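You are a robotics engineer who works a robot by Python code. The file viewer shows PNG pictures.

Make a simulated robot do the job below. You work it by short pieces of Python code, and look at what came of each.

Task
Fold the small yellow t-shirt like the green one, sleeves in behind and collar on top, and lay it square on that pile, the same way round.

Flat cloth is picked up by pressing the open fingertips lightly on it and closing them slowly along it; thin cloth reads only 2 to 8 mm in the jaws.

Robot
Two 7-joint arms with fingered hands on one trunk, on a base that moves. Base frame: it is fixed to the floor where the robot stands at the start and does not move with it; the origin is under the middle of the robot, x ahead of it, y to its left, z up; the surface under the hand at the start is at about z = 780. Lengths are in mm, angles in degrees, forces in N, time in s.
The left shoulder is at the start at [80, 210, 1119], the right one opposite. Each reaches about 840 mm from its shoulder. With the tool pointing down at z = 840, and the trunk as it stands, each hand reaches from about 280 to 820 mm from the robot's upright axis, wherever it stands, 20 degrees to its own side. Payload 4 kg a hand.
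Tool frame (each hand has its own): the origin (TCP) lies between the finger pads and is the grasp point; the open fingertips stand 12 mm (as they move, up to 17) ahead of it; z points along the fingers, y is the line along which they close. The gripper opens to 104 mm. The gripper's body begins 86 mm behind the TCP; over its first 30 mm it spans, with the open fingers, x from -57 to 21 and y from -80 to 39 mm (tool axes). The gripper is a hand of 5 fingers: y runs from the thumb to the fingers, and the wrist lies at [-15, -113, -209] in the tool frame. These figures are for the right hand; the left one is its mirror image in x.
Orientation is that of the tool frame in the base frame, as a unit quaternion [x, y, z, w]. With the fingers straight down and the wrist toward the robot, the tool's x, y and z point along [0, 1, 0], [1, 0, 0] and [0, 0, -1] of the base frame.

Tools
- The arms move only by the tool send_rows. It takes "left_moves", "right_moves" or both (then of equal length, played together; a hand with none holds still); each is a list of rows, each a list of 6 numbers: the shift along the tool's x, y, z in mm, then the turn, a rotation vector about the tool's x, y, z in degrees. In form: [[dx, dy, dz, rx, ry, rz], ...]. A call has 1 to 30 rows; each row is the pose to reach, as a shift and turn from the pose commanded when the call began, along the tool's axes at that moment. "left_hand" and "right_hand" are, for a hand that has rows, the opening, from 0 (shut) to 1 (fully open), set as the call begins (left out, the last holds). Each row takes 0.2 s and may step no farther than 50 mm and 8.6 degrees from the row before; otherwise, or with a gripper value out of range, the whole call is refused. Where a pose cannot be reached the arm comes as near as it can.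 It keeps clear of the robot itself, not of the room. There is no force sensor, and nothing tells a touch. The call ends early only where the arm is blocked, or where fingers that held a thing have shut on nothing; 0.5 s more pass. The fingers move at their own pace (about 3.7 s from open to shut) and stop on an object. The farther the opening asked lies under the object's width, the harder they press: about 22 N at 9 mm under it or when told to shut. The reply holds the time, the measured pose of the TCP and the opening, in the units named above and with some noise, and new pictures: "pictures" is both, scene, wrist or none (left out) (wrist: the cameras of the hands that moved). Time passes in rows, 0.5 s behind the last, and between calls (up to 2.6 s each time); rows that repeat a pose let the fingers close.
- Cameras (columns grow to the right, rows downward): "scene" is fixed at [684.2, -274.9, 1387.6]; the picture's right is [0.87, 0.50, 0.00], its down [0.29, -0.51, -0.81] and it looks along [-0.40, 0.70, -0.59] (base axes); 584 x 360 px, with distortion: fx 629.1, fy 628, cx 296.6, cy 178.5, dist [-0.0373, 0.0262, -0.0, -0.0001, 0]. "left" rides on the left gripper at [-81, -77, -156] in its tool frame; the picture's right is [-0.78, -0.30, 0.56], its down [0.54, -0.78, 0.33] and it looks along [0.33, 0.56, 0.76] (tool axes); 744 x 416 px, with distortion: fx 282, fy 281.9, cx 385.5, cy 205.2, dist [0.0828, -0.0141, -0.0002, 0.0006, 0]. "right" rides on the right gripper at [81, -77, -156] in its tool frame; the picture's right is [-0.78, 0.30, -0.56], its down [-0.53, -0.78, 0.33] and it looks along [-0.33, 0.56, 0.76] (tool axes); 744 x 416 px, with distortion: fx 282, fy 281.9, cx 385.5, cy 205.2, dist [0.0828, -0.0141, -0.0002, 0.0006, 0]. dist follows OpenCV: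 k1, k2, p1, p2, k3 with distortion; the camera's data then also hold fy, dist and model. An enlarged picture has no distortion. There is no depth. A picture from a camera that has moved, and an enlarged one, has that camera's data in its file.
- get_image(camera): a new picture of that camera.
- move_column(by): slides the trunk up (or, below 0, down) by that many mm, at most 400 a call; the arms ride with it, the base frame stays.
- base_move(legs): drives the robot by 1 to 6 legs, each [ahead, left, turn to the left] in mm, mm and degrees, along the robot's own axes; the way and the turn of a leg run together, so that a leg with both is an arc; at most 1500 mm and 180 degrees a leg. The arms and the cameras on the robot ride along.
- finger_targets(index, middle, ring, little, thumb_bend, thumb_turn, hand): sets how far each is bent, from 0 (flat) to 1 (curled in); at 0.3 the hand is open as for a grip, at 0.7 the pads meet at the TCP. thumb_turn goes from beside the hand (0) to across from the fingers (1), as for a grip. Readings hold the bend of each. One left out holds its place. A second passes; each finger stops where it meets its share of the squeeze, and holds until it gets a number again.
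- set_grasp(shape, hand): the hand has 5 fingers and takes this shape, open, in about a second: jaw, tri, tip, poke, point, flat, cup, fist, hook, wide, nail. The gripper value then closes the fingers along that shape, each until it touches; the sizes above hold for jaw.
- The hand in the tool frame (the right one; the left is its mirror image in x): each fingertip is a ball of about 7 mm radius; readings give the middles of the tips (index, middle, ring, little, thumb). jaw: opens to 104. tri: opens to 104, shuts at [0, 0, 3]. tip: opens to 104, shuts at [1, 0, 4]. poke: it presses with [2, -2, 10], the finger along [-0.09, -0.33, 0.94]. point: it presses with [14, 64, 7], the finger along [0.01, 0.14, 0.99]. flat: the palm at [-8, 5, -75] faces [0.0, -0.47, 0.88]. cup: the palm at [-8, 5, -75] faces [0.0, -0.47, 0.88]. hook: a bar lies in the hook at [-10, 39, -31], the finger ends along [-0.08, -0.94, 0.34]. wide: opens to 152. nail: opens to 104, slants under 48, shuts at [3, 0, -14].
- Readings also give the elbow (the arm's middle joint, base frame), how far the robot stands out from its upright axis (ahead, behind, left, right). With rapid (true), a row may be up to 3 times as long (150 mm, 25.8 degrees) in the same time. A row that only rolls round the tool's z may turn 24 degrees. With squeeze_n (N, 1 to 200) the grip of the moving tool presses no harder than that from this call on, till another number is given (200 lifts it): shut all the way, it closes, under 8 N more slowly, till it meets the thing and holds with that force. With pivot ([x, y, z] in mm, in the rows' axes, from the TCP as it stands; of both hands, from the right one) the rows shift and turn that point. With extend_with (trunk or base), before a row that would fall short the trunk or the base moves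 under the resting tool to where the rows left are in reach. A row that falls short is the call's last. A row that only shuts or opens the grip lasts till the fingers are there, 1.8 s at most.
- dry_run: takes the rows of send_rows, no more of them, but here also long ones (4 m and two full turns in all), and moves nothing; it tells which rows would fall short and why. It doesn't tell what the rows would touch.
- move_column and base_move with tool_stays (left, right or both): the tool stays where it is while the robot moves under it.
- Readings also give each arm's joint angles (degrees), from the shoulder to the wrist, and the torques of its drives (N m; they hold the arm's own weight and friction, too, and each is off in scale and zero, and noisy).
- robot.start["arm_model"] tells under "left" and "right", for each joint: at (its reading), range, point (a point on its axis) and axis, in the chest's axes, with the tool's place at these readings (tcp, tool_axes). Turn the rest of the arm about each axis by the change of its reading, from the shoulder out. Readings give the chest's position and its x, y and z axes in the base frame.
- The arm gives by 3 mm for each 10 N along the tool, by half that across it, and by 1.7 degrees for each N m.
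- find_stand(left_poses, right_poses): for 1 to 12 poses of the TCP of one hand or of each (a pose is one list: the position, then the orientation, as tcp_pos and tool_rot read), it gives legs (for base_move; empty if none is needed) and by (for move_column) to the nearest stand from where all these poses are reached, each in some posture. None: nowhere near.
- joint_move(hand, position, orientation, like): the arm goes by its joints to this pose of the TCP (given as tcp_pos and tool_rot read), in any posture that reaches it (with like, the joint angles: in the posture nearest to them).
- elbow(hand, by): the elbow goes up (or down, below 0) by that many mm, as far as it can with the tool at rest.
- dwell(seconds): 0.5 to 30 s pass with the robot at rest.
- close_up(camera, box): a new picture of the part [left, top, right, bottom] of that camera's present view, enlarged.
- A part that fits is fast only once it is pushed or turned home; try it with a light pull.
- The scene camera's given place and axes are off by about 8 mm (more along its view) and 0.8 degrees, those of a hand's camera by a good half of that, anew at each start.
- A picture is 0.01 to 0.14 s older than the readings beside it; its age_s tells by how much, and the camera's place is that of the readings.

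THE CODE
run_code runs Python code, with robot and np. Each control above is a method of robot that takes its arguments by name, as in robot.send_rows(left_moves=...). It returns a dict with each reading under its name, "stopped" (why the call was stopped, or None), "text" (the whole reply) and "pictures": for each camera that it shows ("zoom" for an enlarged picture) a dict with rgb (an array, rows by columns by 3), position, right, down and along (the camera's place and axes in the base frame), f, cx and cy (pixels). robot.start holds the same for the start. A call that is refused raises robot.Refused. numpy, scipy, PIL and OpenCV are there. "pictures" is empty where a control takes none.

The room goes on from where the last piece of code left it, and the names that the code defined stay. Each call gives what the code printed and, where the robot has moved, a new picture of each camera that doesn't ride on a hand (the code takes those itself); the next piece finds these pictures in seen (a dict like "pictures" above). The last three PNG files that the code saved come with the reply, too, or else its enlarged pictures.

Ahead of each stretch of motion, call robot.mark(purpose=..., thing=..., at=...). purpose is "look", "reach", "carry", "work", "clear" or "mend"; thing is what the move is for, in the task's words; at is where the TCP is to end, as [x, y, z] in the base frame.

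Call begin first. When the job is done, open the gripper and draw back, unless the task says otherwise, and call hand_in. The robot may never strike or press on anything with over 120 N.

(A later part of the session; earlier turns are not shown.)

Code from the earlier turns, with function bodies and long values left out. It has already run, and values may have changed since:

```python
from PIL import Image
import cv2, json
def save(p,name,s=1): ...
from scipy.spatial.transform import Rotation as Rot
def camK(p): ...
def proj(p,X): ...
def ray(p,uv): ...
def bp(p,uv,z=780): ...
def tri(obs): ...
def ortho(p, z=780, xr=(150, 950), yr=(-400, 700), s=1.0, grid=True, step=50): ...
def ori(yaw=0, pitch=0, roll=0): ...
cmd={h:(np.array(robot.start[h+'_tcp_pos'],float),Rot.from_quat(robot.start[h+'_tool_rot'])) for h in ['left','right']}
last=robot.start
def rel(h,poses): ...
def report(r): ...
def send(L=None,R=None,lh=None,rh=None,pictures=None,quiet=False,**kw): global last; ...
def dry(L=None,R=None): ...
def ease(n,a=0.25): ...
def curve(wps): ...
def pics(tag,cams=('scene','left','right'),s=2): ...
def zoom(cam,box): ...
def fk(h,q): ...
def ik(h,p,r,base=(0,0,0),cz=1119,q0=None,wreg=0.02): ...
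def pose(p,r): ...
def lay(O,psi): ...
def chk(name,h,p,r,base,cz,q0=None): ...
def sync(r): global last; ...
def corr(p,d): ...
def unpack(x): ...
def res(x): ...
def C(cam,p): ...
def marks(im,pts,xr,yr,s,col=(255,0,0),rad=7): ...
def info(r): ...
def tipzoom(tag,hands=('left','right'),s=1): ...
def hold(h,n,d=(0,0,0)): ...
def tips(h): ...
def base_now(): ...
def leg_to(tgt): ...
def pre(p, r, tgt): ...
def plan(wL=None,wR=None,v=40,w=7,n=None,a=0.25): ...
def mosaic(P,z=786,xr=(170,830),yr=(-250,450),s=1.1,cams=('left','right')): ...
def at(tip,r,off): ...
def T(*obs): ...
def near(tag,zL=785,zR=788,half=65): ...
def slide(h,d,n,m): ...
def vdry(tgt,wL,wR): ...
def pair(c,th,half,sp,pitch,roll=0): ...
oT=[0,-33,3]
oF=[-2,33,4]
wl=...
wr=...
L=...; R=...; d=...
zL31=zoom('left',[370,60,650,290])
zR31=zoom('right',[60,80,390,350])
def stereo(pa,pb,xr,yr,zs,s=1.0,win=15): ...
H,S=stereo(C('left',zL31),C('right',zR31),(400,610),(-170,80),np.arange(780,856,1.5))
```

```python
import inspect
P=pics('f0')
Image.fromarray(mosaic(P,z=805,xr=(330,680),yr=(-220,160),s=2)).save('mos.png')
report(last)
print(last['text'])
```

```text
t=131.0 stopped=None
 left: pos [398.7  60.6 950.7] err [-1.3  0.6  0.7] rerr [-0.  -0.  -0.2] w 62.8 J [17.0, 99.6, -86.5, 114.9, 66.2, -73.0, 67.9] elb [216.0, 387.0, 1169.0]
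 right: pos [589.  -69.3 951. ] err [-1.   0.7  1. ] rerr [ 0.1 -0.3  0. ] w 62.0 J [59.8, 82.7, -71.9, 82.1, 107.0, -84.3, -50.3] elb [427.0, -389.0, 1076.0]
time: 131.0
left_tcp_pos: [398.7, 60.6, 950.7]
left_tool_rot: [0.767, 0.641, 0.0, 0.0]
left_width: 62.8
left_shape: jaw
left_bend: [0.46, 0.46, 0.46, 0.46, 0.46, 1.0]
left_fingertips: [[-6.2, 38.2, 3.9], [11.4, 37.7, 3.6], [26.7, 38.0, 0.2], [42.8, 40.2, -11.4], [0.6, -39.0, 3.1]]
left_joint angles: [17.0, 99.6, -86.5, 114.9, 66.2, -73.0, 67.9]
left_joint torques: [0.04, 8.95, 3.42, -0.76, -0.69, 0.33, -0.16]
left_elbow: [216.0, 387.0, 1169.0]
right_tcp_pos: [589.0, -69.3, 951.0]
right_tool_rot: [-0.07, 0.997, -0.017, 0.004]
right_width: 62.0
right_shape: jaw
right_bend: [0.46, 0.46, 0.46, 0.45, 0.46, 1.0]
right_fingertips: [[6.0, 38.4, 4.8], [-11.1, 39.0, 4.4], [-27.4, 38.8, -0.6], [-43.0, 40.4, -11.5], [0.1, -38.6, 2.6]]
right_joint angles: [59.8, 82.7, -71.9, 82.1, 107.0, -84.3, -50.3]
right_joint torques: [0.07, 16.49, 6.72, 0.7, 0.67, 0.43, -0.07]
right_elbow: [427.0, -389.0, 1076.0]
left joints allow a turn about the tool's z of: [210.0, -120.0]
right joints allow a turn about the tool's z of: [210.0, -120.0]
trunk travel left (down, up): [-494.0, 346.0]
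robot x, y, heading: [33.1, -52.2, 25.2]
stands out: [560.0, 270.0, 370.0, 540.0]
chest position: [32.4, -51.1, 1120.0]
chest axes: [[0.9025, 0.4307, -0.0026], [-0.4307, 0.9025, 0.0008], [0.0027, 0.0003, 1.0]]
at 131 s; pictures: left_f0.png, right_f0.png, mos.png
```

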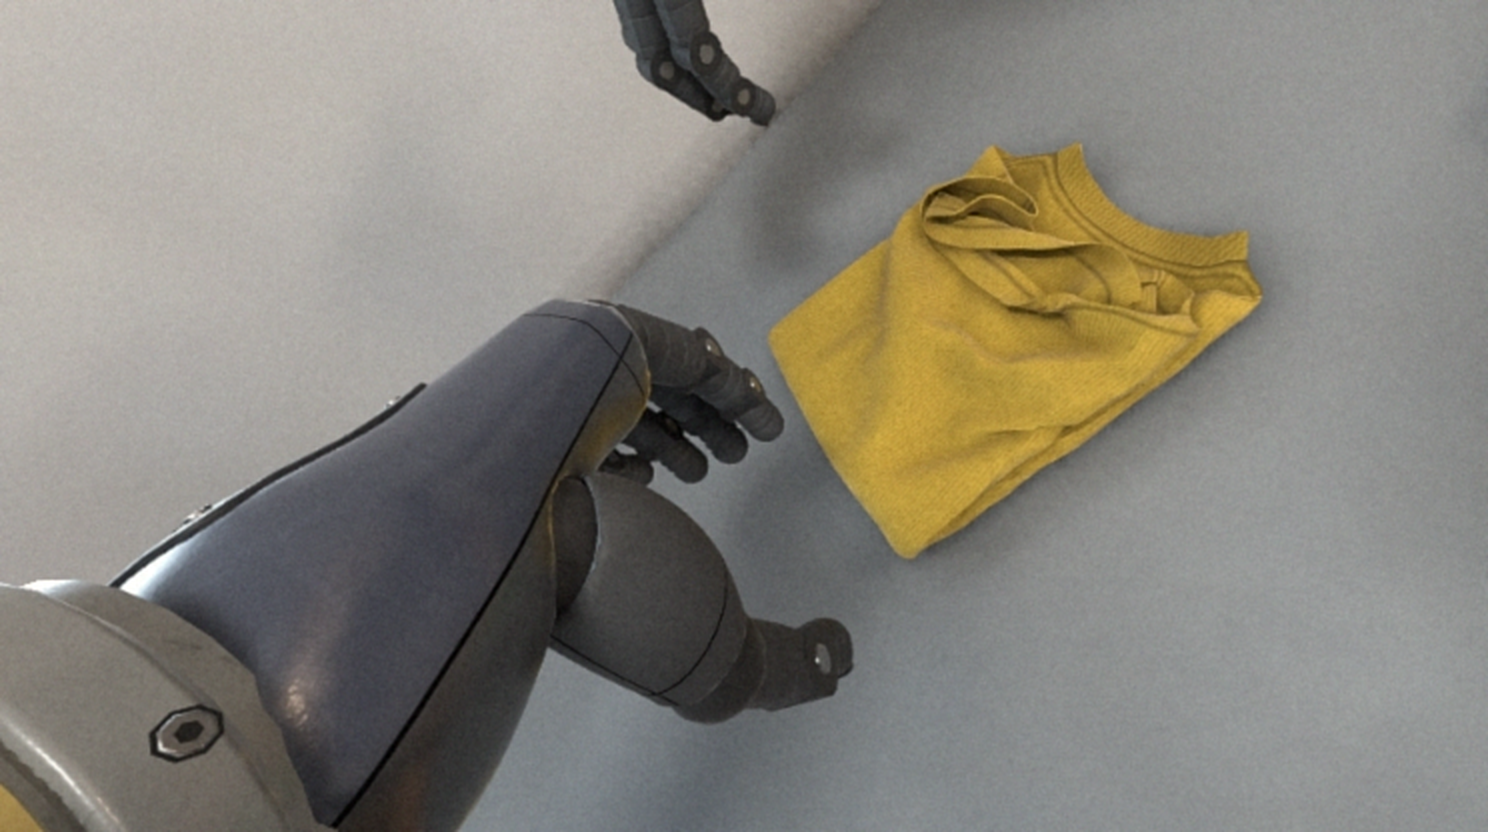

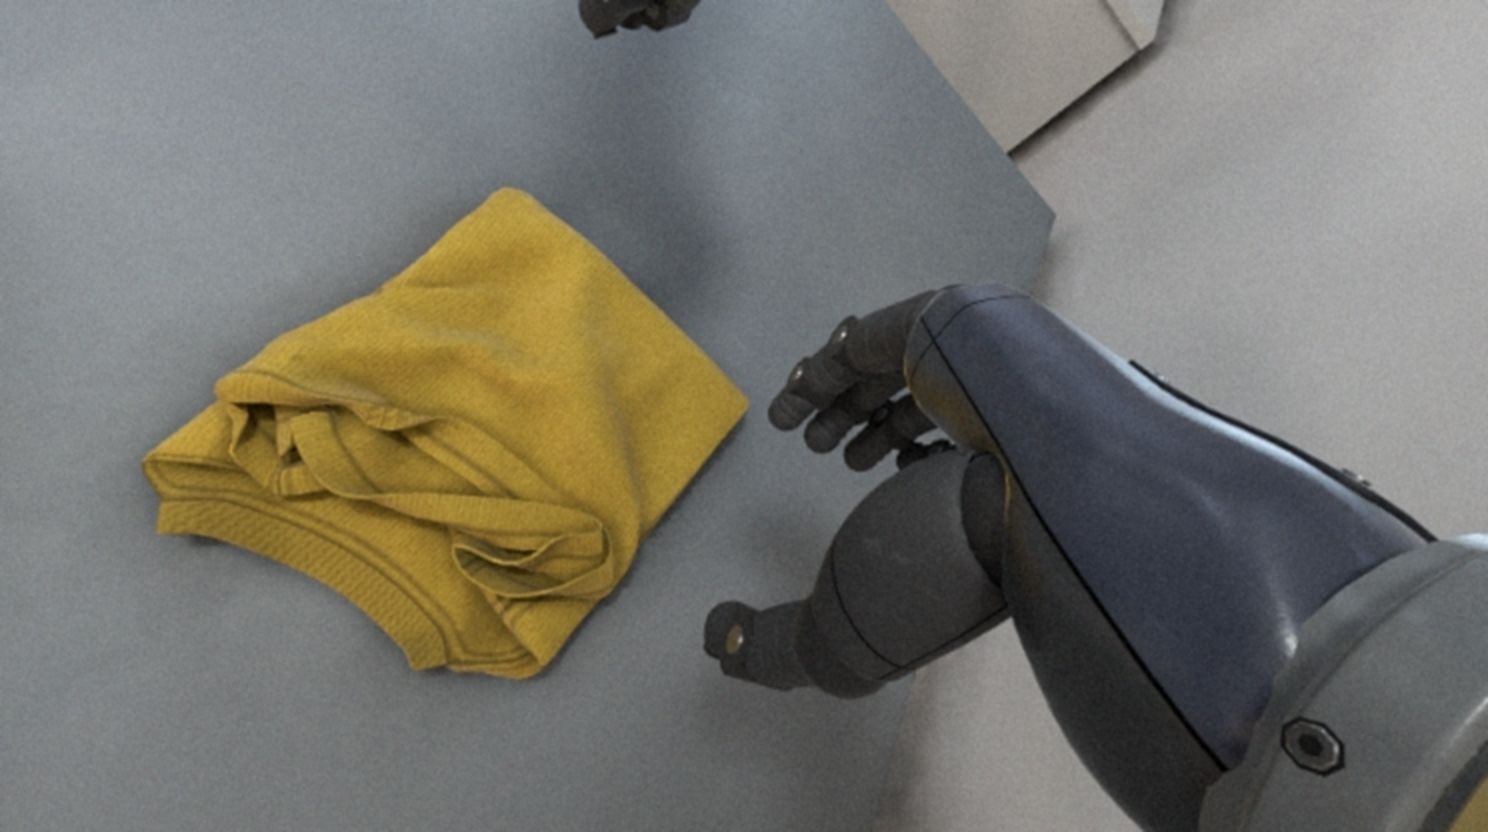

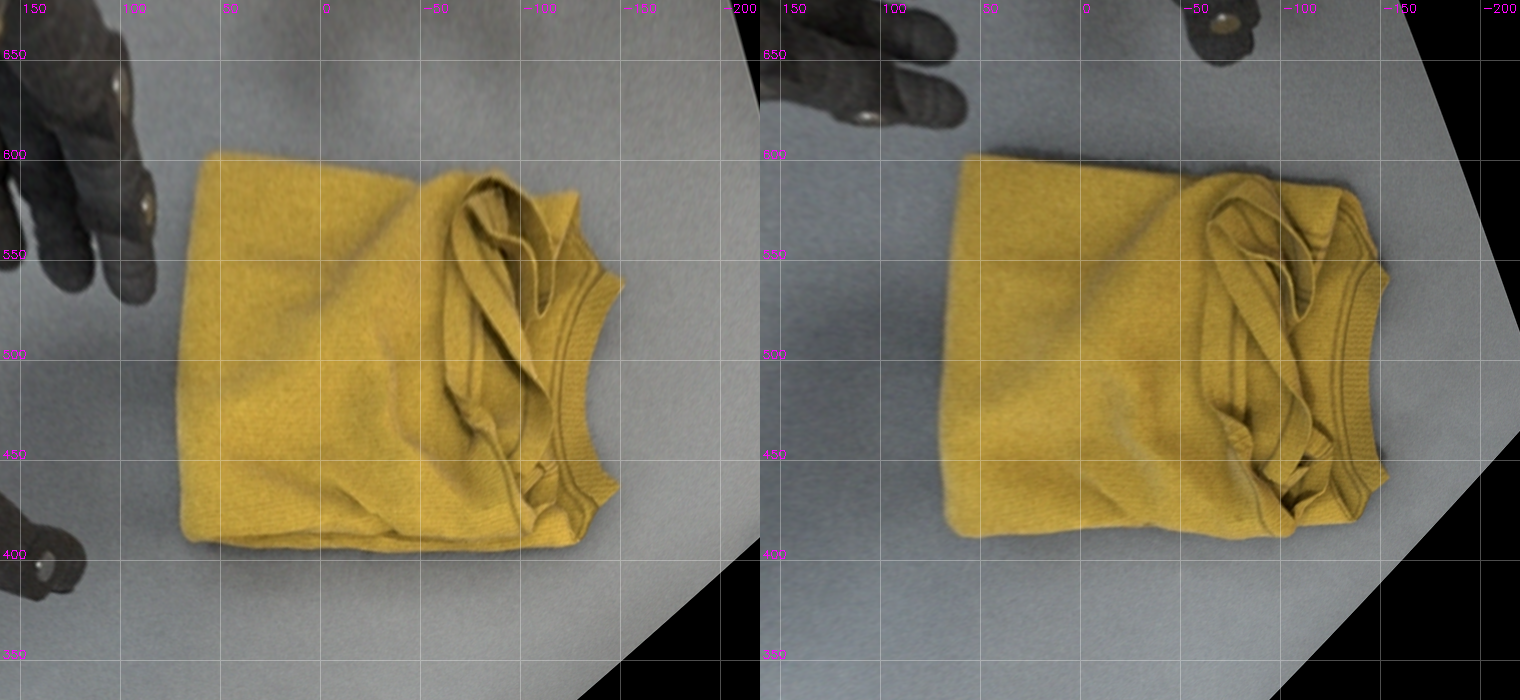

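```python
def camgap(pl,pr):
    a=pl[0]+pl[1].apply([-81,-77,-156]); b=pr[0]+pr[1].apply([81,-77,-156]); return round(float(np.linalg.norm(a-b)),0)
import io,contextlib
def q(L,R):
    a={}
    if L is not None: a['left_moves']=rel('left',L)
    if R is not None: a['right_moves']=rel('right',R)
    d=robot.dry_run(**a); return d
for sp,roll,pitch in [(25,0,0),(25,10,0),(20,10,0),(15,12,0),(10,15,0),(20,12,5),(20,15,10)]:
    h=pair([504,52,880],86,62,sp,pitch,roll); g=pair([504,52,795],86,62,sp,pitch,roll); g2=pair([503,30,795],86,66,sp,pitch,roll)
    L,R=plan([h[0],g[0],g2[0]],[h[1],g[1],g2[1]],v=45,w=8)
    d=q(L[:30],R[:30])
    print(sp,roll,pitch,len(L),camgap(*g),min(camgap(a,b) for a,b in zip(L,R)),d['text'].split('left fingertips')[0][:400].replace('\n',' | '))
```

```text
25 0 0 14 42.0 42.0 every row is in reach | 
25 10 0 15 94.0 94.0 every row is in reach | 
20 10 0 15 78.0 78.0 every row is in reach | 
15 12 0 15 73.0 73.0 every row is in reach | 
10 15 0 16 76.0 76.0 every row is in reach | 
20 12 5 15 78.0 78.0 every row is in reach | 
20 15 10 15 84.0 84.0 every row is in reach |
at 131 s; pictures: scene
```

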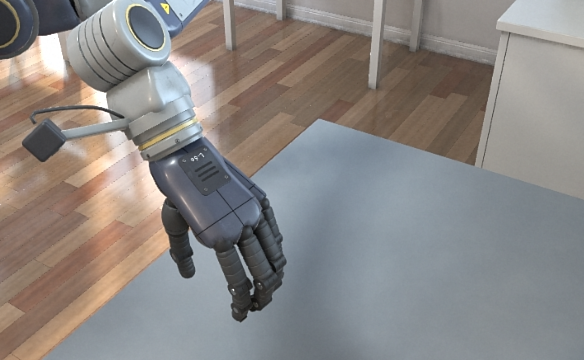

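```python
def pair2(c,th,half,pitch,sp=15,roll=12):
    c=np.array(c,float); vv=np.array([-np.sin(np.radians(th)),np.cos(np.radians(th)),0])
    B=ori(th,pitch,0)
    E=lambda s,r: Rot.from_euler('z',s,degrees=True)*Rot.from_euler('y',r,degrees=True)
    return (c+half*vv,B*E(sp,-roll)),(c-half*vv,B*E(-sp,roll))
a=pair2([504,52,795],86,62,0); b=pair([504,52,795],86,62,15,0,12)
print([np.degrees((a[i][1]*b[i][1].inv()).magnitude()) for i in (0,1)])
def tp(pose,h,op):
    g=op*52
    t=np.array([[6,7+g,4],[-11,7+g,4],[-27,8+g,0],[-42.5,10+g*0.95,-11.5],[0,-8-g,3]],float)
    if h=='left': t[:,0]*=-1
    return pose[0]+pose[1].apply(t)
g=pair2([505,54,795.5],86,60,3)
print(tp(g[0],'left',.45).round(1)); print(tp(g[1],'right',.45).round(1))
seq=[pair2([505,54,860],86,60,3),g,pair2([503,31,795],86,66,0),pair2([502,10,900],86,66,0),pair2([505,-20,1030],80,66,-8),pair2([520,40,1080],25,66,-25)]
L=[s[0] for s in seq]; R=[s[1] for s in seq]
d=q(L,R); print(d['text'].split('left fingertips')[0])
st=(-250,-368,0)
seq=[pair2([430,-368,1080],2,66,-25),pair2([400,-368,1030],2,66,-25),pair2([280,-368,950],2,66,-35),pair2([232,-368,850],2,66,-45),pair2([180,-368,850],2,66,-45)]
vdry(st,[s[0] for s in seq],[s[1] for s in seq])
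```

```text
[np.float64(3.2302508483613843e-15), np.float64(1.6151732082497009e-15)]
[[461.4  84.6 791.4]
 [445.6  89.8 787.6]
 [430.4  96.1 787.9]
 [414.1 103.  795.7]
 [435.5  28.2 794.2]]
[[552.5  78.2 791.4]
 [568.8  81.2 787.6]
 [584.8  85.3 787.9]
 [601.9  89.9 795.7]
 [570.2  18.8 794.2]]
left hand would fall short: row 5, 6 (row 5: the arm would meet the robot's body; short by 26.0 mm and 2.0 degrees; another posture of the arm reaches the last pose; with extend_with the robot looks for a place from which the rows are in reach)

every row is in reach
at 131 s; pictures: scene
```

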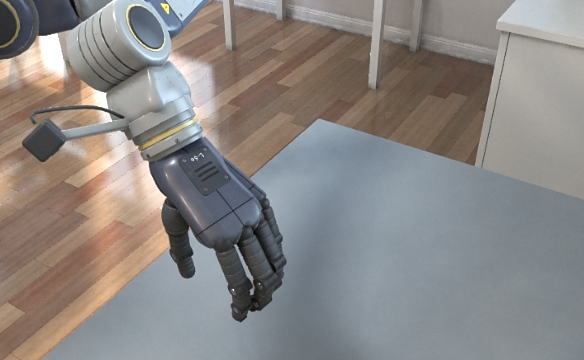

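```python
base=[pair2([505,54,860],86,60,3),g,pair2([503,31,795],86,66,0)]
opts={
'a':[([503,15,880],86,0),([508,5,960],78,-3),([515,10,1030],62,-8),([520,40,1080],25,-25)],
'b':[([505,20,880],86,0),([520,10,960],82,0),([535,10,1030],70,-5),([530,40,1080],25,-25)],
'c':[([503,20,880],86,0),([503,15,960],82,0),([505,20,1030],70,0),([520,40,1080],25,-25)],
'd':[([503,10,880],86,0),([508,-10,960],80,0),([520,-20,1030],65,-3),([540,0,1080],25,-25)],
}
for k,o in opts.items():
    seq=base+[pair2(c,th,66,p) for c,th,p in o]
    d=q([s[0] for s in seq],[s[1] for s in seq]); print(k,d['text'].split('left fingertips')[0][:300])
```

```text
a every row is in reach

b every row is in reach

c every row is in reach

d every row is in reach
at 131 s; pictures: scene
```

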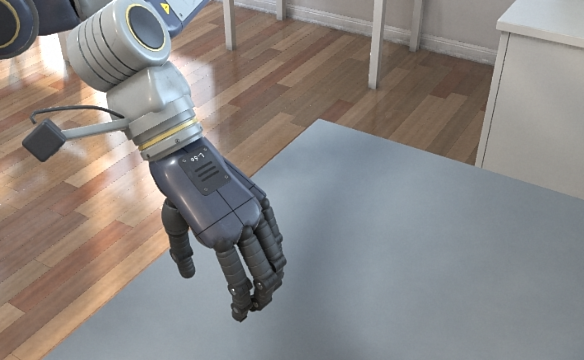

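```python
robot.mark(purpose='reach',thing='folded yellow t-shirt, at its fold',at=[505,57,796])
h1=pair2([505,57,875],86,62,3); h2=pair2([505,57,825],86,60,3)
L,R=plan([h1[0],h2[0]],[h1[1],h2[1]],v=40,w=8)
d=q(L,R); print(len(L),d['text'].split('left fingertips')[0][:300])
if 'every row is in reach' in d['text']:
    send(L,R,0.40,0.40)
    P=pics('f1',('left','right'))
    ims=[]
    for h in ('left','right'):
        a=ortho(C(h,P[h]),800,(380,630),(-60,130),3.5,step=10); marks(a,np.vstack([tips('left'),tips('right')]),(380,630),(-60,130),3.5); ims.append(a)
    Image.fromarray(np.hstack(ims)).save('mos.png')
    print(tips('left').round(1),tips('right').round(1))
```

```text
14 every row is in reach

t=134.3 stopped=None
 left: pos [444.2  61.3 825.7] err [-0.9  0.1  0.7] rerr [-0.1  0.1 -0.3] w 40.0 J [-9.8, 84.6, -102.4, 89.7, 56.5, -100.5, 150.9] elb [294.0, 272.0, 1096.0]
 right: pos [564.7  53.8 824.9] err [-0.2  1.  -0.1] rerr [-0.  -0.  -0.1] w 41.2 J [36.9, 72.6, -81.4, 64.0, 104.3, -76.5, -49.3] elb [468.0, -282.0, 1027.0]
[[459.2  84.2 821.6]
 [443.8  89.5 817.5]
 [429.3  97.3 818. ]
 [412.2 104.9 826.3]
 [434.9  33.7 823.8]] [[553.3  80.1 821.4]
 [569.   83.  816.4]
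 [586.1  87.9 817.7]
 [601.7  91.9 825.7]
 [569.9  25.4 822.8]]
at 134 s; pictures: scene, left_f1.png, right_f1.png, mos.png
```

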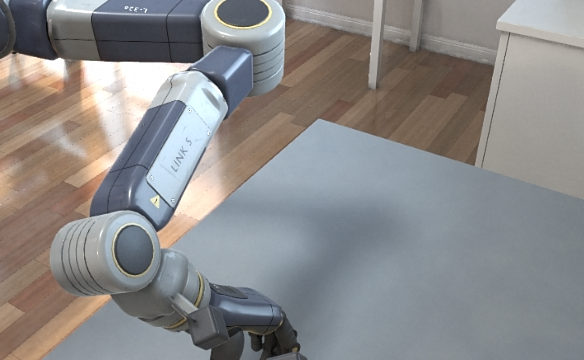

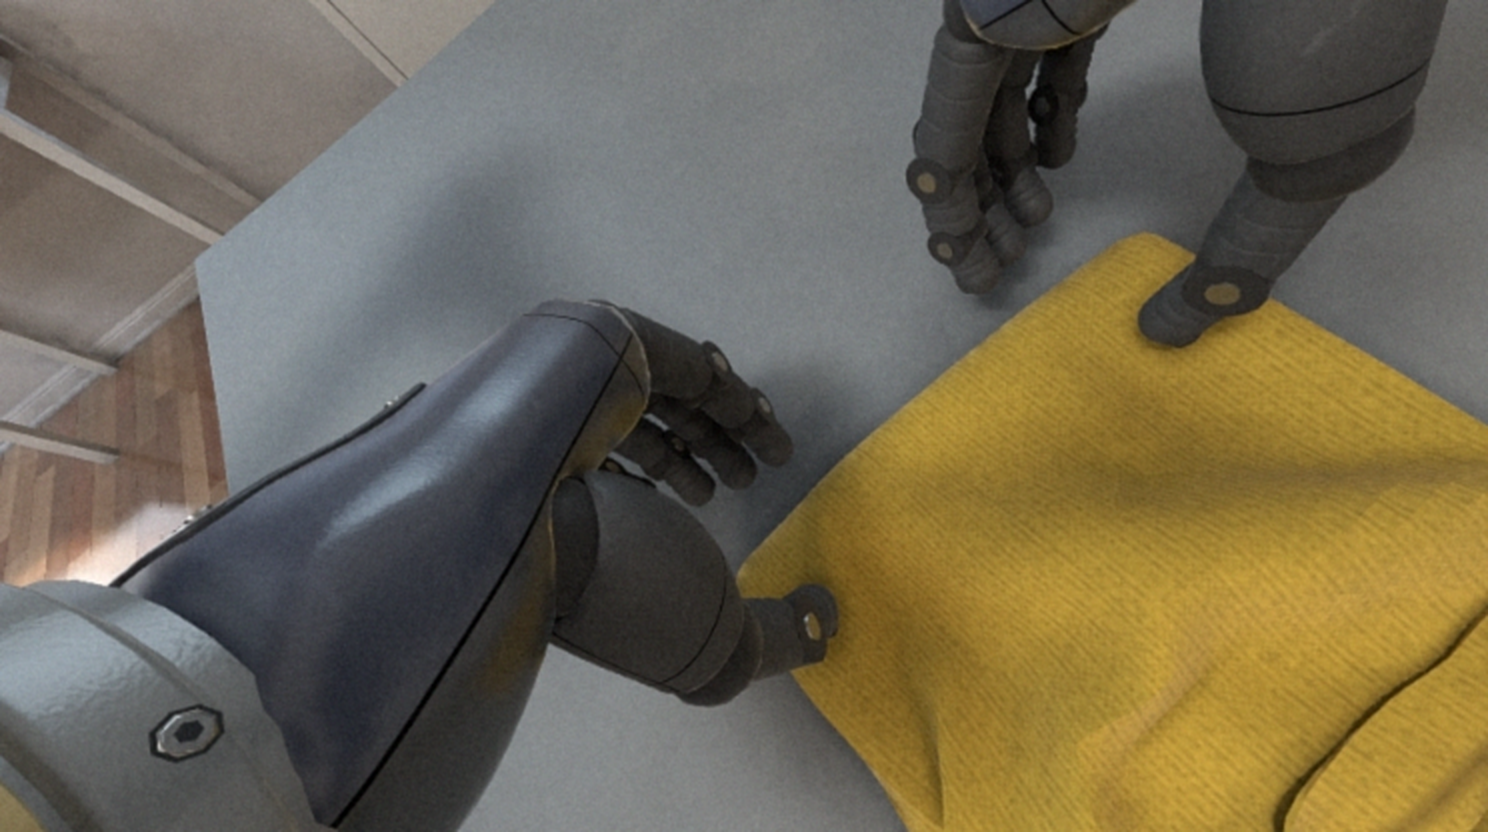

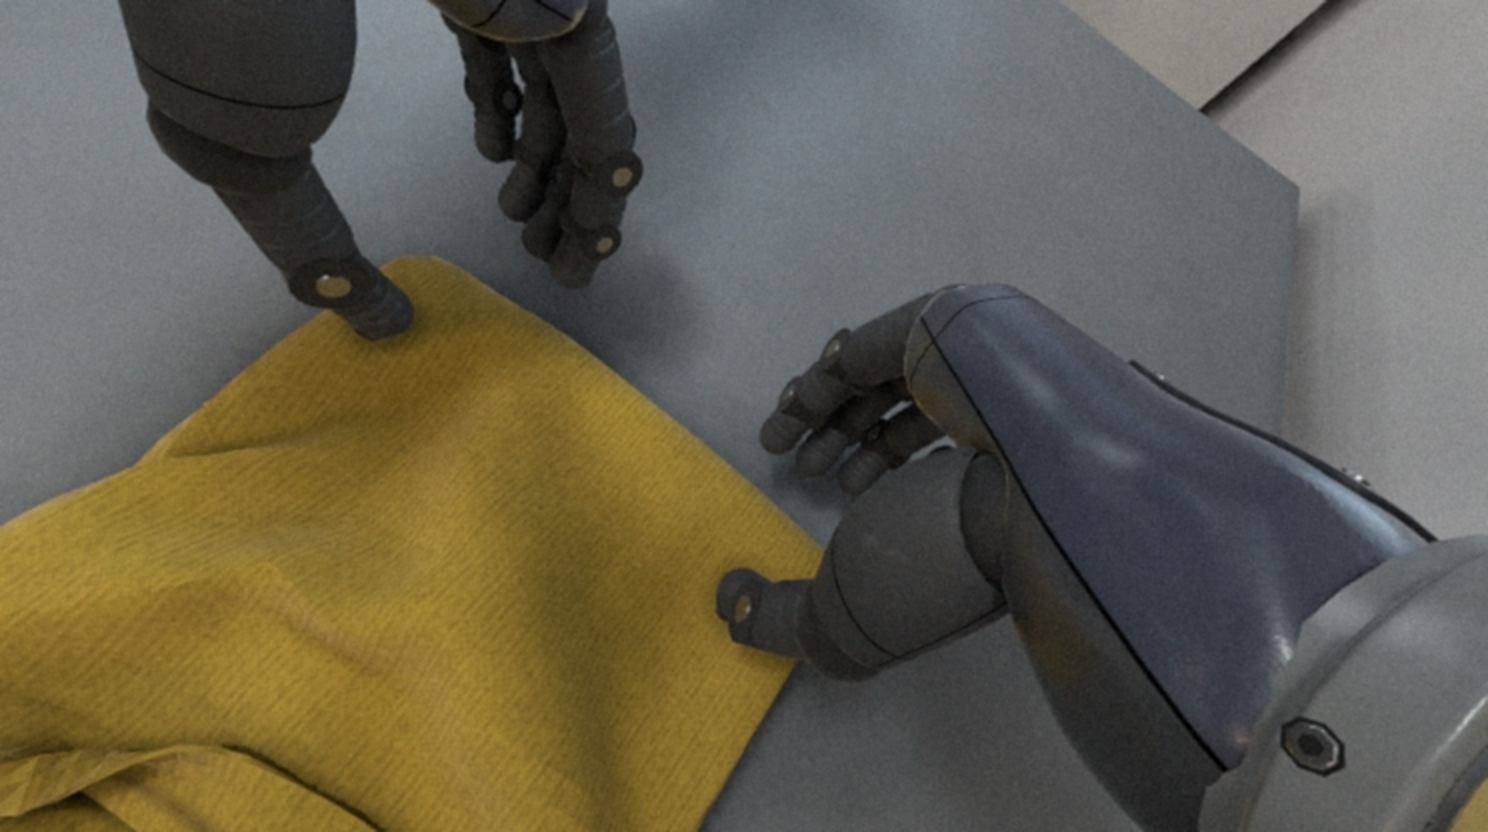

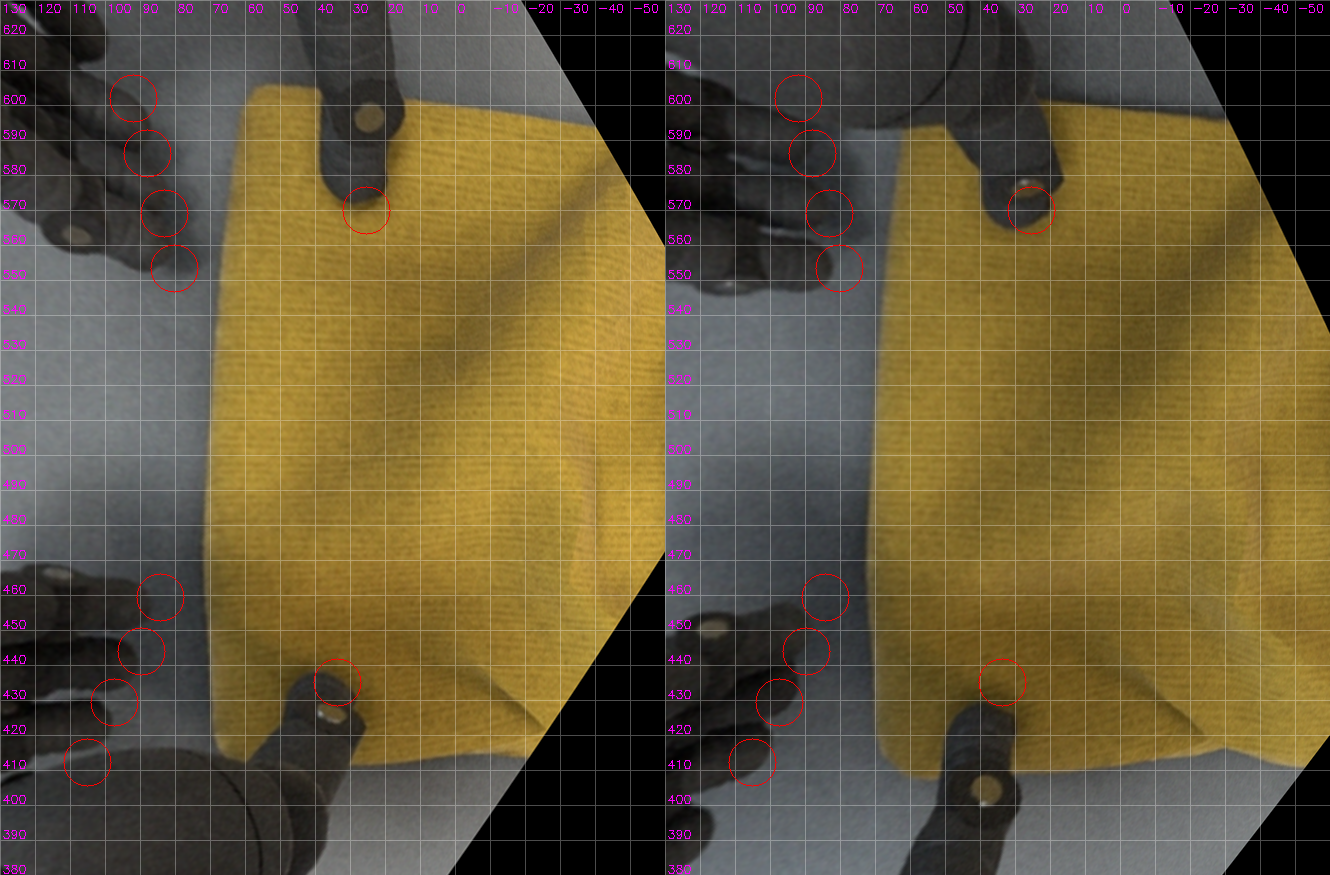

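```python
gL=(h2[0][0]+[2,1,-29],h2[0][1]); gR=(h2[1][0]+[3,0,-28.5],h2[1][1])
L,R=plan([gL],[gR],v=12,w=8); print(len(L))
send(L,R,quiet=True)
robot.mark(purpose='reach',thing='folded yellow t-shirt, at its fold',at=[505,40,796])
dL=gL[1].apply([0,-19,0]); dR=gR[1].apply([0,-19,0]); dL[2]=dR[2]=-0.5
send(slide('left',dL,7,9),slide('right',dR,7,9),0,0)
print(tips('left').round(1),tips('right').round(1))
P=pics('f2',('left','right'))
```

```text
3
t=137.7 stopped=None
 left: pos [440.9  45.7 799.4] err [-0.1  1.5  3.9] rerr [-0.  -0.2  0.3] w 0.0 J [-13.3, 81.5, -104.5, 86.4, 54.8, -99.1, 153.6] elb [298.0, 255.0, 1080.0]
 right: pos [570.6  36.6 798.9] err [-0.9  2.4  2.9] rerr [-0.  -0.   0.1] w 0.0 J [38.6, 70.2, -82.8, 62.0, 103.9, -75.9, -53.7] elb [462.0, -289.0, 1016.0]
[[448.7  49.4 795.6]
 [433.9  52.  791.8]
 [415.6  53.9 793.4]
 [399.2  61.5 801.4]
 [437.9  32.7 796.8]] [[560.7  41.7 795.5]
 [579.3  43.8 791. ]
 [597.8  42.3 791.3]
 [614.7  47.8 800.7]
 [570.   23.9 796.4]]
at 138 s; pictures: scene, left_f2.png, right_f2.png
```

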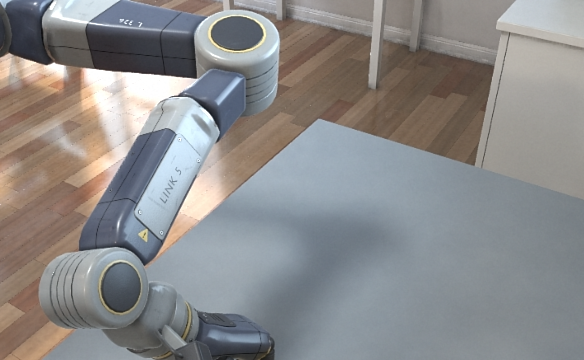

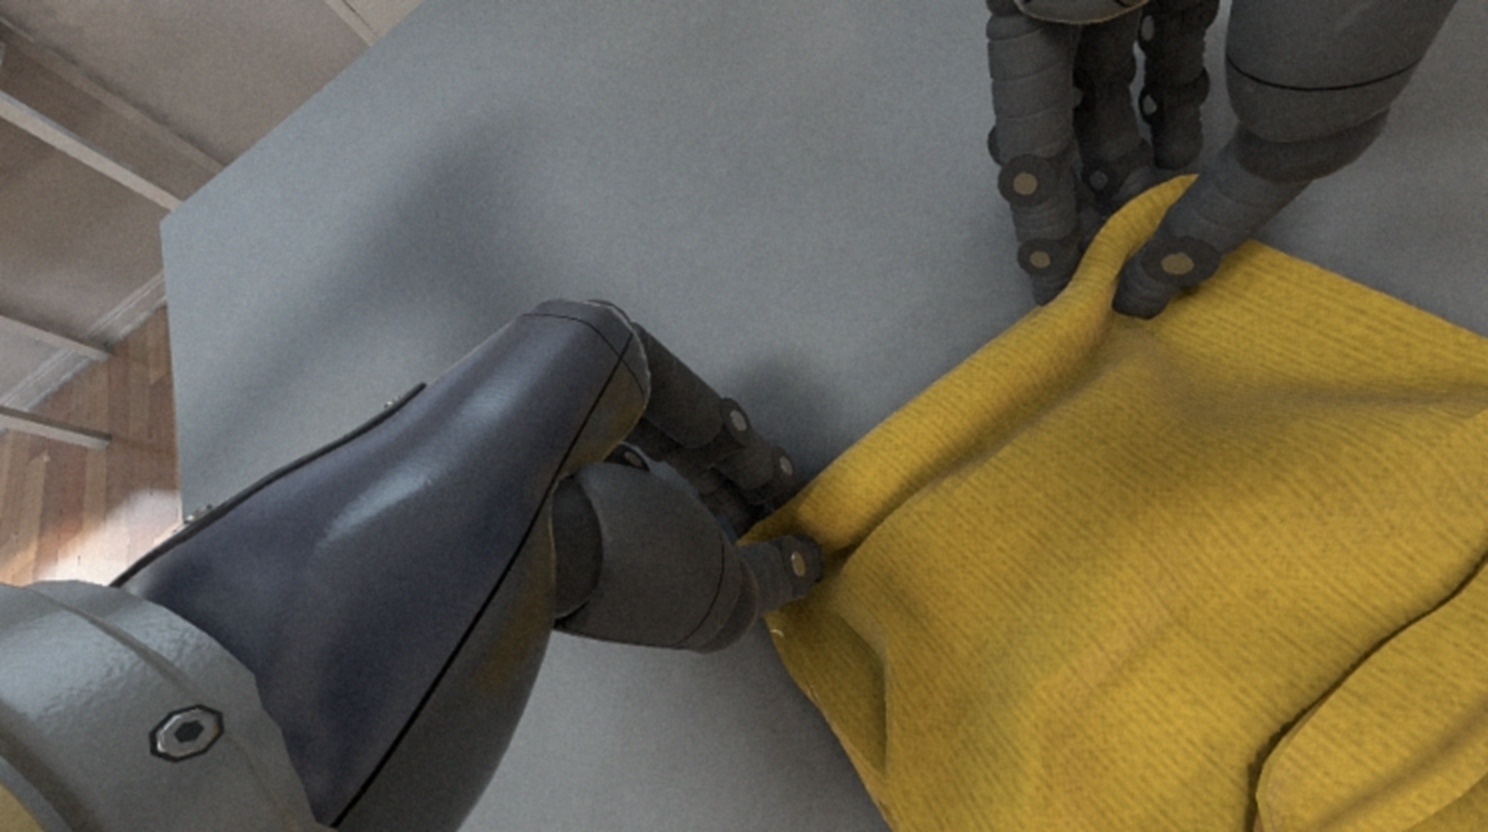

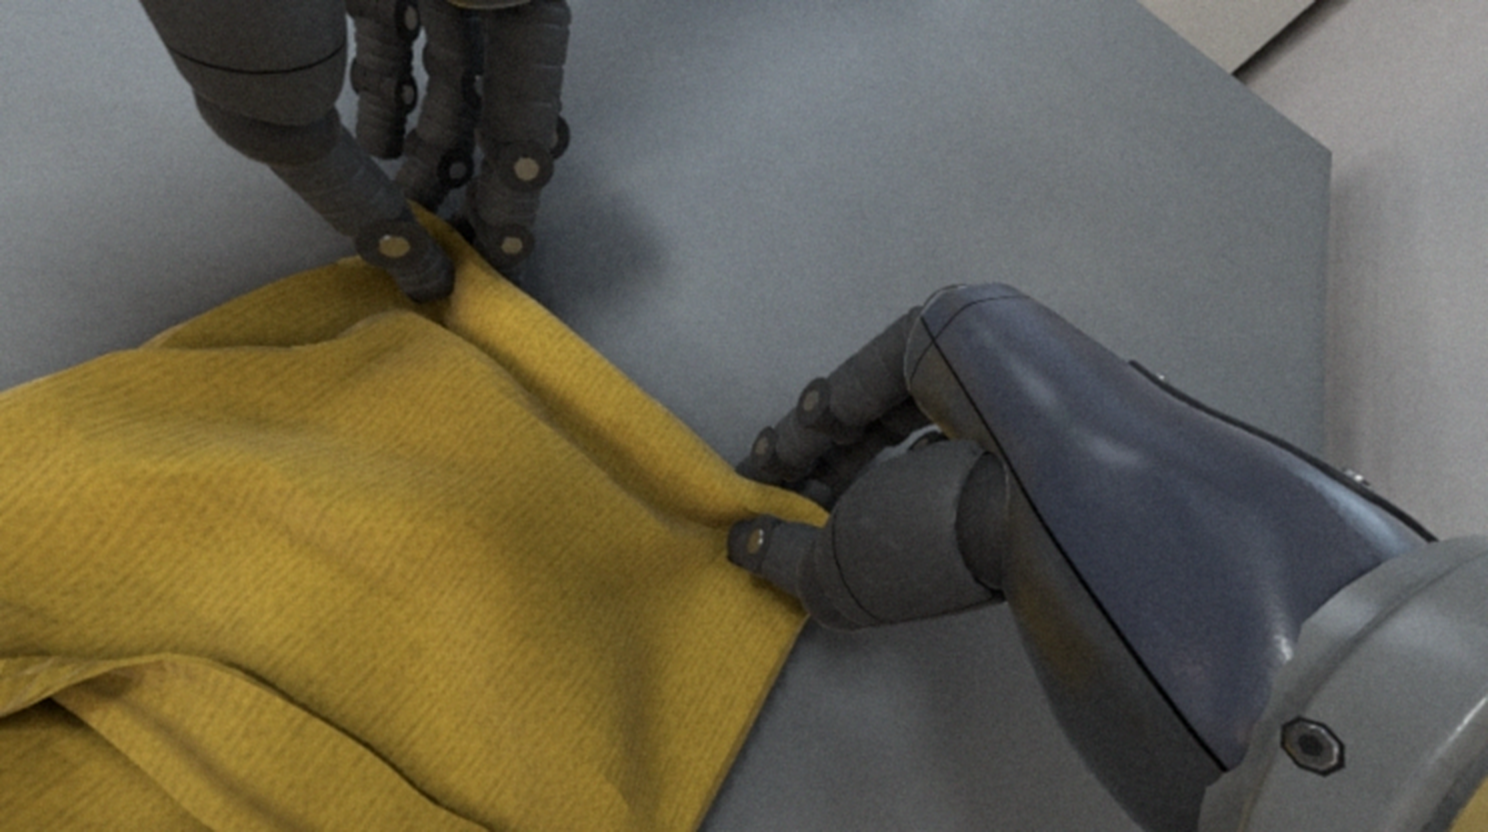

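```python
robot.mark(purpose='carry',thing='folded yellow t-shirt',at=[520,40,1080])
print(cmd['left'][0],cmd['right'][0])
HF=65.8
seq=[pair2(c,th,HF,p) for c,th,p in [([506,34,830],86,2),([506,18,880],85,0),([509,5,945],80,-2)]]
L,R=plan([s[0] for s in seq],[s[1] for s in seq],v=20,w=5)
d=q(L,R); print(len(L),d['text'].split('left fingertips')[0][:300])
if 'every row is in reach' in d['text']:
    send(L,R)
    P=pics('f3',('left','right'))
```

```text
[440.96211654  44.24562581 795.5       ] [571.48096841  34.18878541 796.        ]
9 every row is in reach

t=140.6 stopped=None
 left: pos [443.7  16.7 946.3] err [-0.5  0.3  1.3] rerr [-0.1  0.  -0.1] w 0.0 J [-19.3, 105.8, -101.7, 87.2, 74.8, -105.0, 145.2] elb [295.0, 223.0, 1205.0]
 right: pos [573.1  -5.9 945.4] err [-0.7  0.5  0.4] rerr [0.1 0.2 0.1] w 0.0 J [50.1, 81.8, -73.6, 74.4, 112.6, -83.2, -42.2] elb [453.0, -347.0, 1071.0]
at 141 s; pictures: scene, left_f3.png, right_f3.png
```

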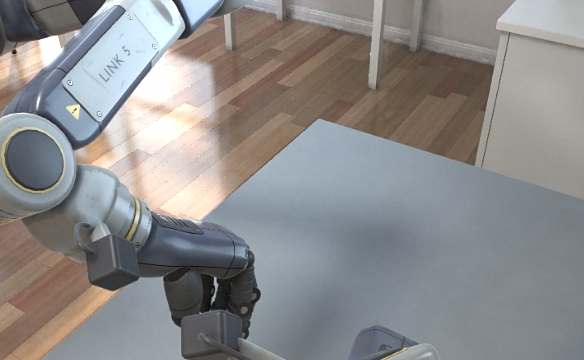

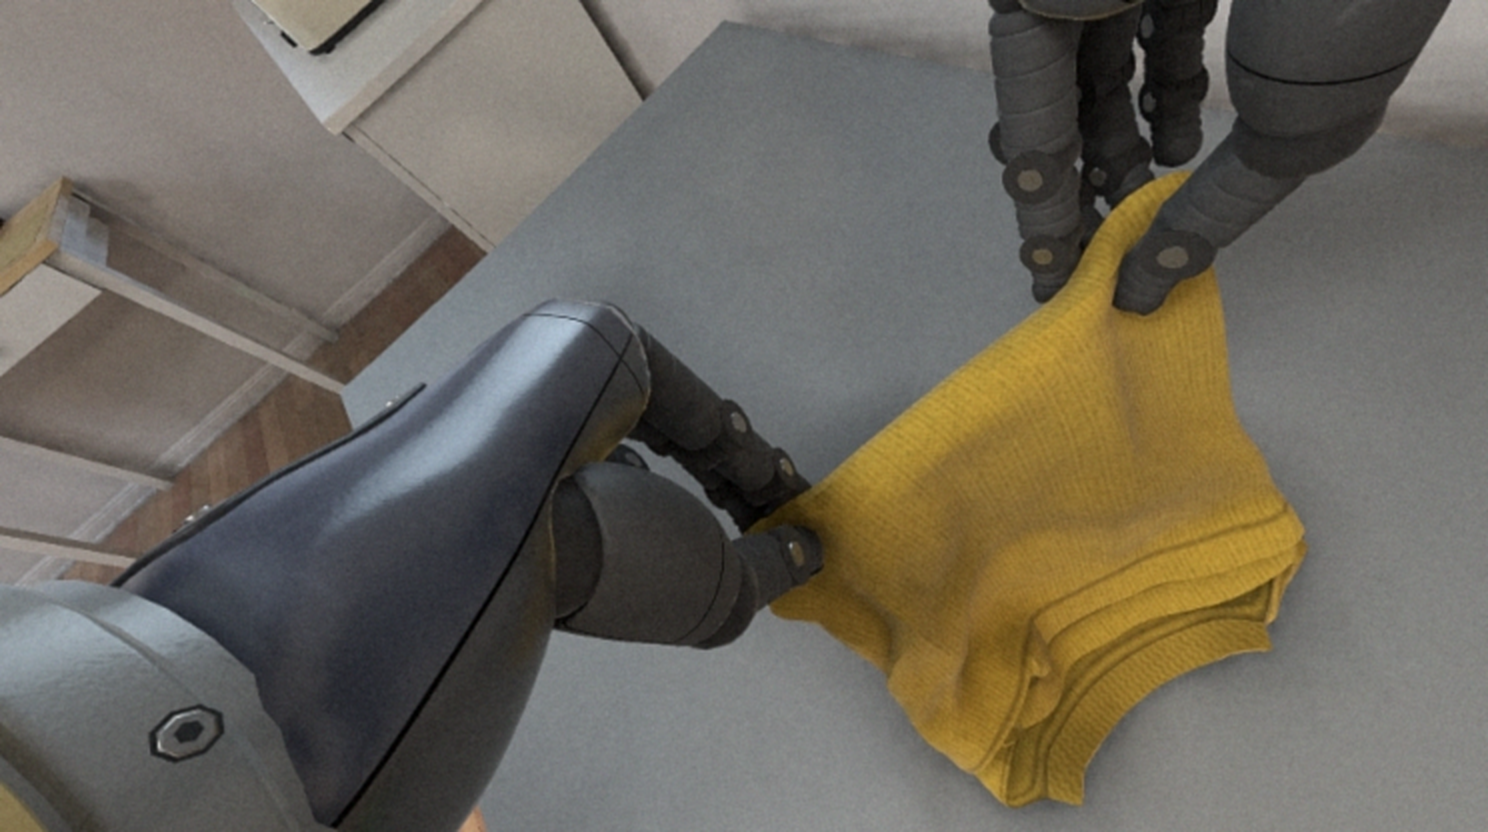

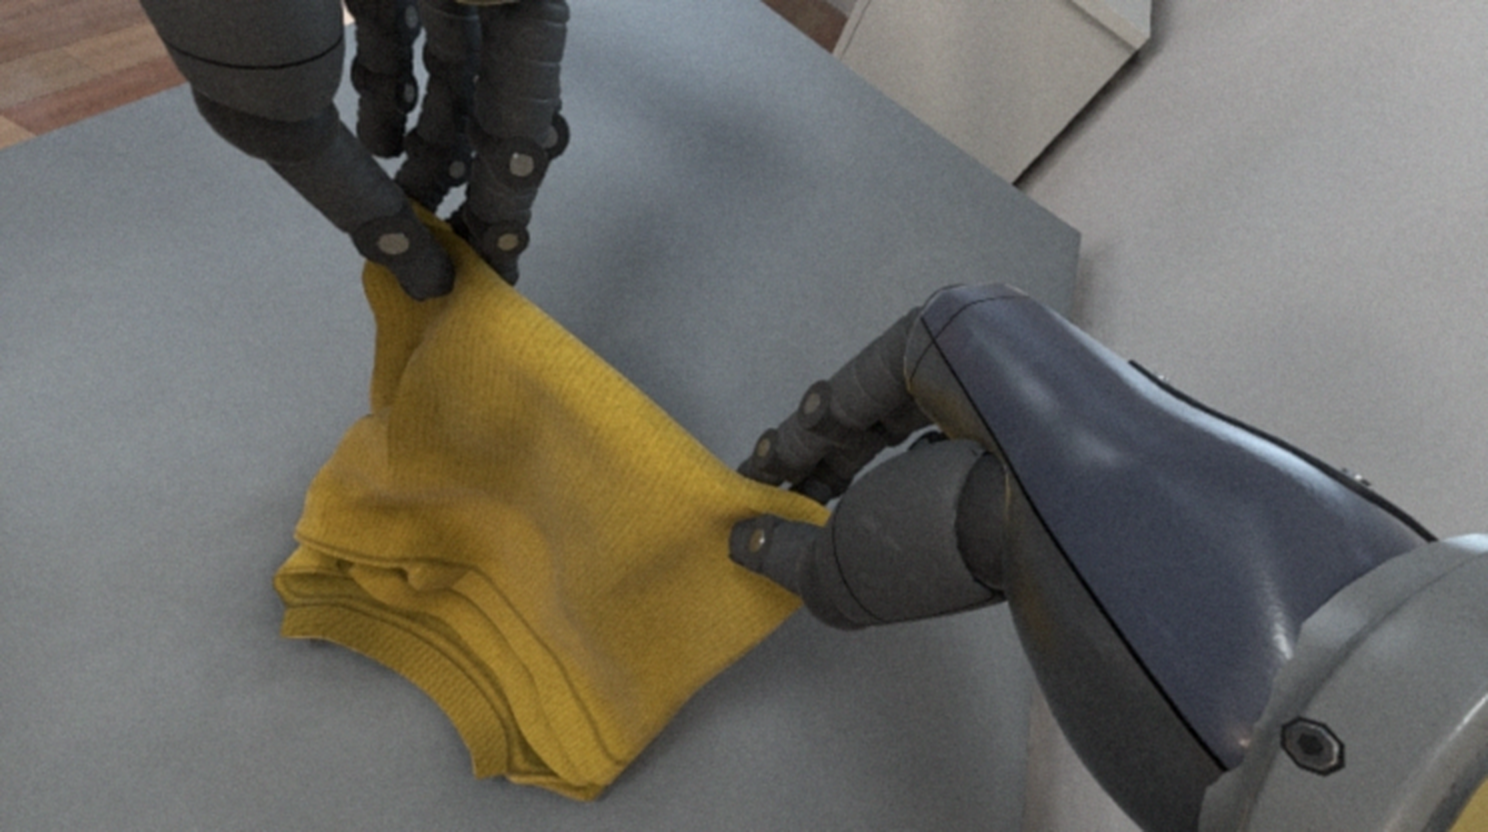

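```python
import os,glob
fs=sorted(glob.glob('*.png'),key=os.path.getmtime); print(os.getcwd(),len(fs)); print(fs)
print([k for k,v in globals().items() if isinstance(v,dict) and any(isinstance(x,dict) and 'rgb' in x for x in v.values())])
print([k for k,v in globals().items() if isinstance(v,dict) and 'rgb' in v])
```

```text
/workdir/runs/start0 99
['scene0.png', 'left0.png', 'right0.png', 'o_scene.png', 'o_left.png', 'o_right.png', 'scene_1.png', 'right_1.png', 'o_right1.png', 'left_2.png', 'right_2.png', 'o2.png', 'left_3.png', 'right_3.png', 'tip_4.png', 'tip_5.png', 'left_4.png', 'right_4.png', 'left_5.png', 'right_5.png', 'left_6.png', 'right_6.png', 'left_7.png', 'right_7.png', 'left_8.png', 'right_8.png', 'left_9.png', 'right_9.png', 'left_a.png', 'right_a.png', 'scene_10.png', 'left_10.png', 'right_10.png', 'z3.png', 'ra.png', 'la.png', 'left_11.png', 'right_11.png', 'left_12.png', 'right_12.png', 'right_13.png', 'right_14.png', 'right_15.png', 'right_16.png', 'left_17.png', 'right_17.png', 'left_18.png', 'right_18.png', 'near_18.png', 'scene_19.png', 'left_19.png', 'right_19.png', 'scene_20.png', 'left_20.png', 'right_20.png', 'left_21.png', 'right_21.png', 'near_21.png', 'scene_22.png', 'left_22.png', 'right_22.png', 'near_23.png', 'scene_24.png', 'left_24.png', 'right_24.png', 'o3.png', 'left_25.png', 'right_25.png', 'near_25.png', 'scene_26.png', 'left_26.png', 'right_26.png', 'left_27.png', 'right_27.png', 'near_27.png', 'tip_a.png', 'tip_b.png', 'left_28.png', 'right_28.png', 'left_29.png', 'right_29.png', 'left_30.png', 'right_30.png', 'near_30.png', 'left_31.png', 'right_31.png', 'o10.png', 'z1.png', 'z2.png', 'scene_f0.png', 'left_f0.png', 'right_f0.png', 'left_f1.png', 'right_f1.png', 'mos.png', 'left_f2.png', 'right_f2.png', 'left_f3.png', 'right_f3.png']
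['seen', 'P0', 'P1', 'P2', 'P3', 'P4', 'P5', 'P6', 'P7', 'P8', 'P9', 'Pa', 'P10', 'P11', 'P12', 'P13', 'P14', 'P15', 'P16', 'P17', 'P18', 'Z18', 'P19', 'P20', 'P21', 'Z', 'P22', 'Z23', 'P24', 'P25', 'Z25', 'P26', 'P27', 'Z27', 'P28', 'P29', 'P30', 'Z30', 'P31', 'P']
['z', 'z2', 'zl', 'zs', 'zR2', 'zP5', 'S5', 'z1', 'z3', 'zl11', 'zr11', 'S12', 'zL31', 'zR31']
at 141 s; pictures: none, as the robot has not moved
```

```python
allp=[]
for k,v in list(globals().items()):
    if k.startswith('P') and isinstance(v,dict):
        for c,p in v.items():
            if isinstance(p,dict) and 'rgb' in p and c in('left','right'): allp.append((k,c,p))
def vis(p,X):
    X=np.array(X,float); d=X-np.array(p['position']); zc=d@np.array(p['along'])
    if zc<=0: return False
    u=p['f']*(d@np.array(p['right']))/zc+p['cx']; v=p['f']*(d@np.array(p['down']))/zc+p['cy']
    return (0<u<744) and (0<v<416), round(u),round(v)
for X in [(-250,-600,0),(-450,-400,0),(-100,-700,780),(-100,-750,0),(100,-650,780)]:
    print(X,[(k,c,vis(p,X)[1:]) for k,c,p in allp if vis(p,X) and vis(p,X)[0]])
```

```text
(-250, -600, 0) [('P4', 'left', (644, 31)), ('P5', 'left', (678, 168)), ('P6', 'left', (644, 158)), ('P7', 'left', (615, 31)), ('P14', 'right', (297, 349)), ('P27', 'left', (596, 16)), ('P28', 'left', (600, 20)), ('P30', 'left', (653, 44))]
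(-450, -400, 0) [('P6', 'left', (739, 159)), ('P7', 'left', (729, 29)), ('P14', 'right', (214, 344)), ('P28', 'left', (712, 7))]
(-100, -700, 780) [('P5', 'left', (577, 31)), ('P6', 'left', (545, 25))]
(-100, -750, 0) [('P4', 'left', (583, 34)), ('P5', 'left', (621, 167)), ('P6', 'left', (592, 158)), ('P7', 'left', (551, 32)), ('P8', 'left', (710, 10)), ('P9', 'left', (682, 22)), ('P14', 'right', (350, 353)), ('P27', 'left', (534, 28)), ('P28', 'left', (537, 27)), ('P30', 'left', (574, 51))]
(100, -650, 780) [('P5', 'left', (528, 70)), ('P6', 'left', (498, 64))]
at 141 s; pictures: none, as the robot has not moved
```

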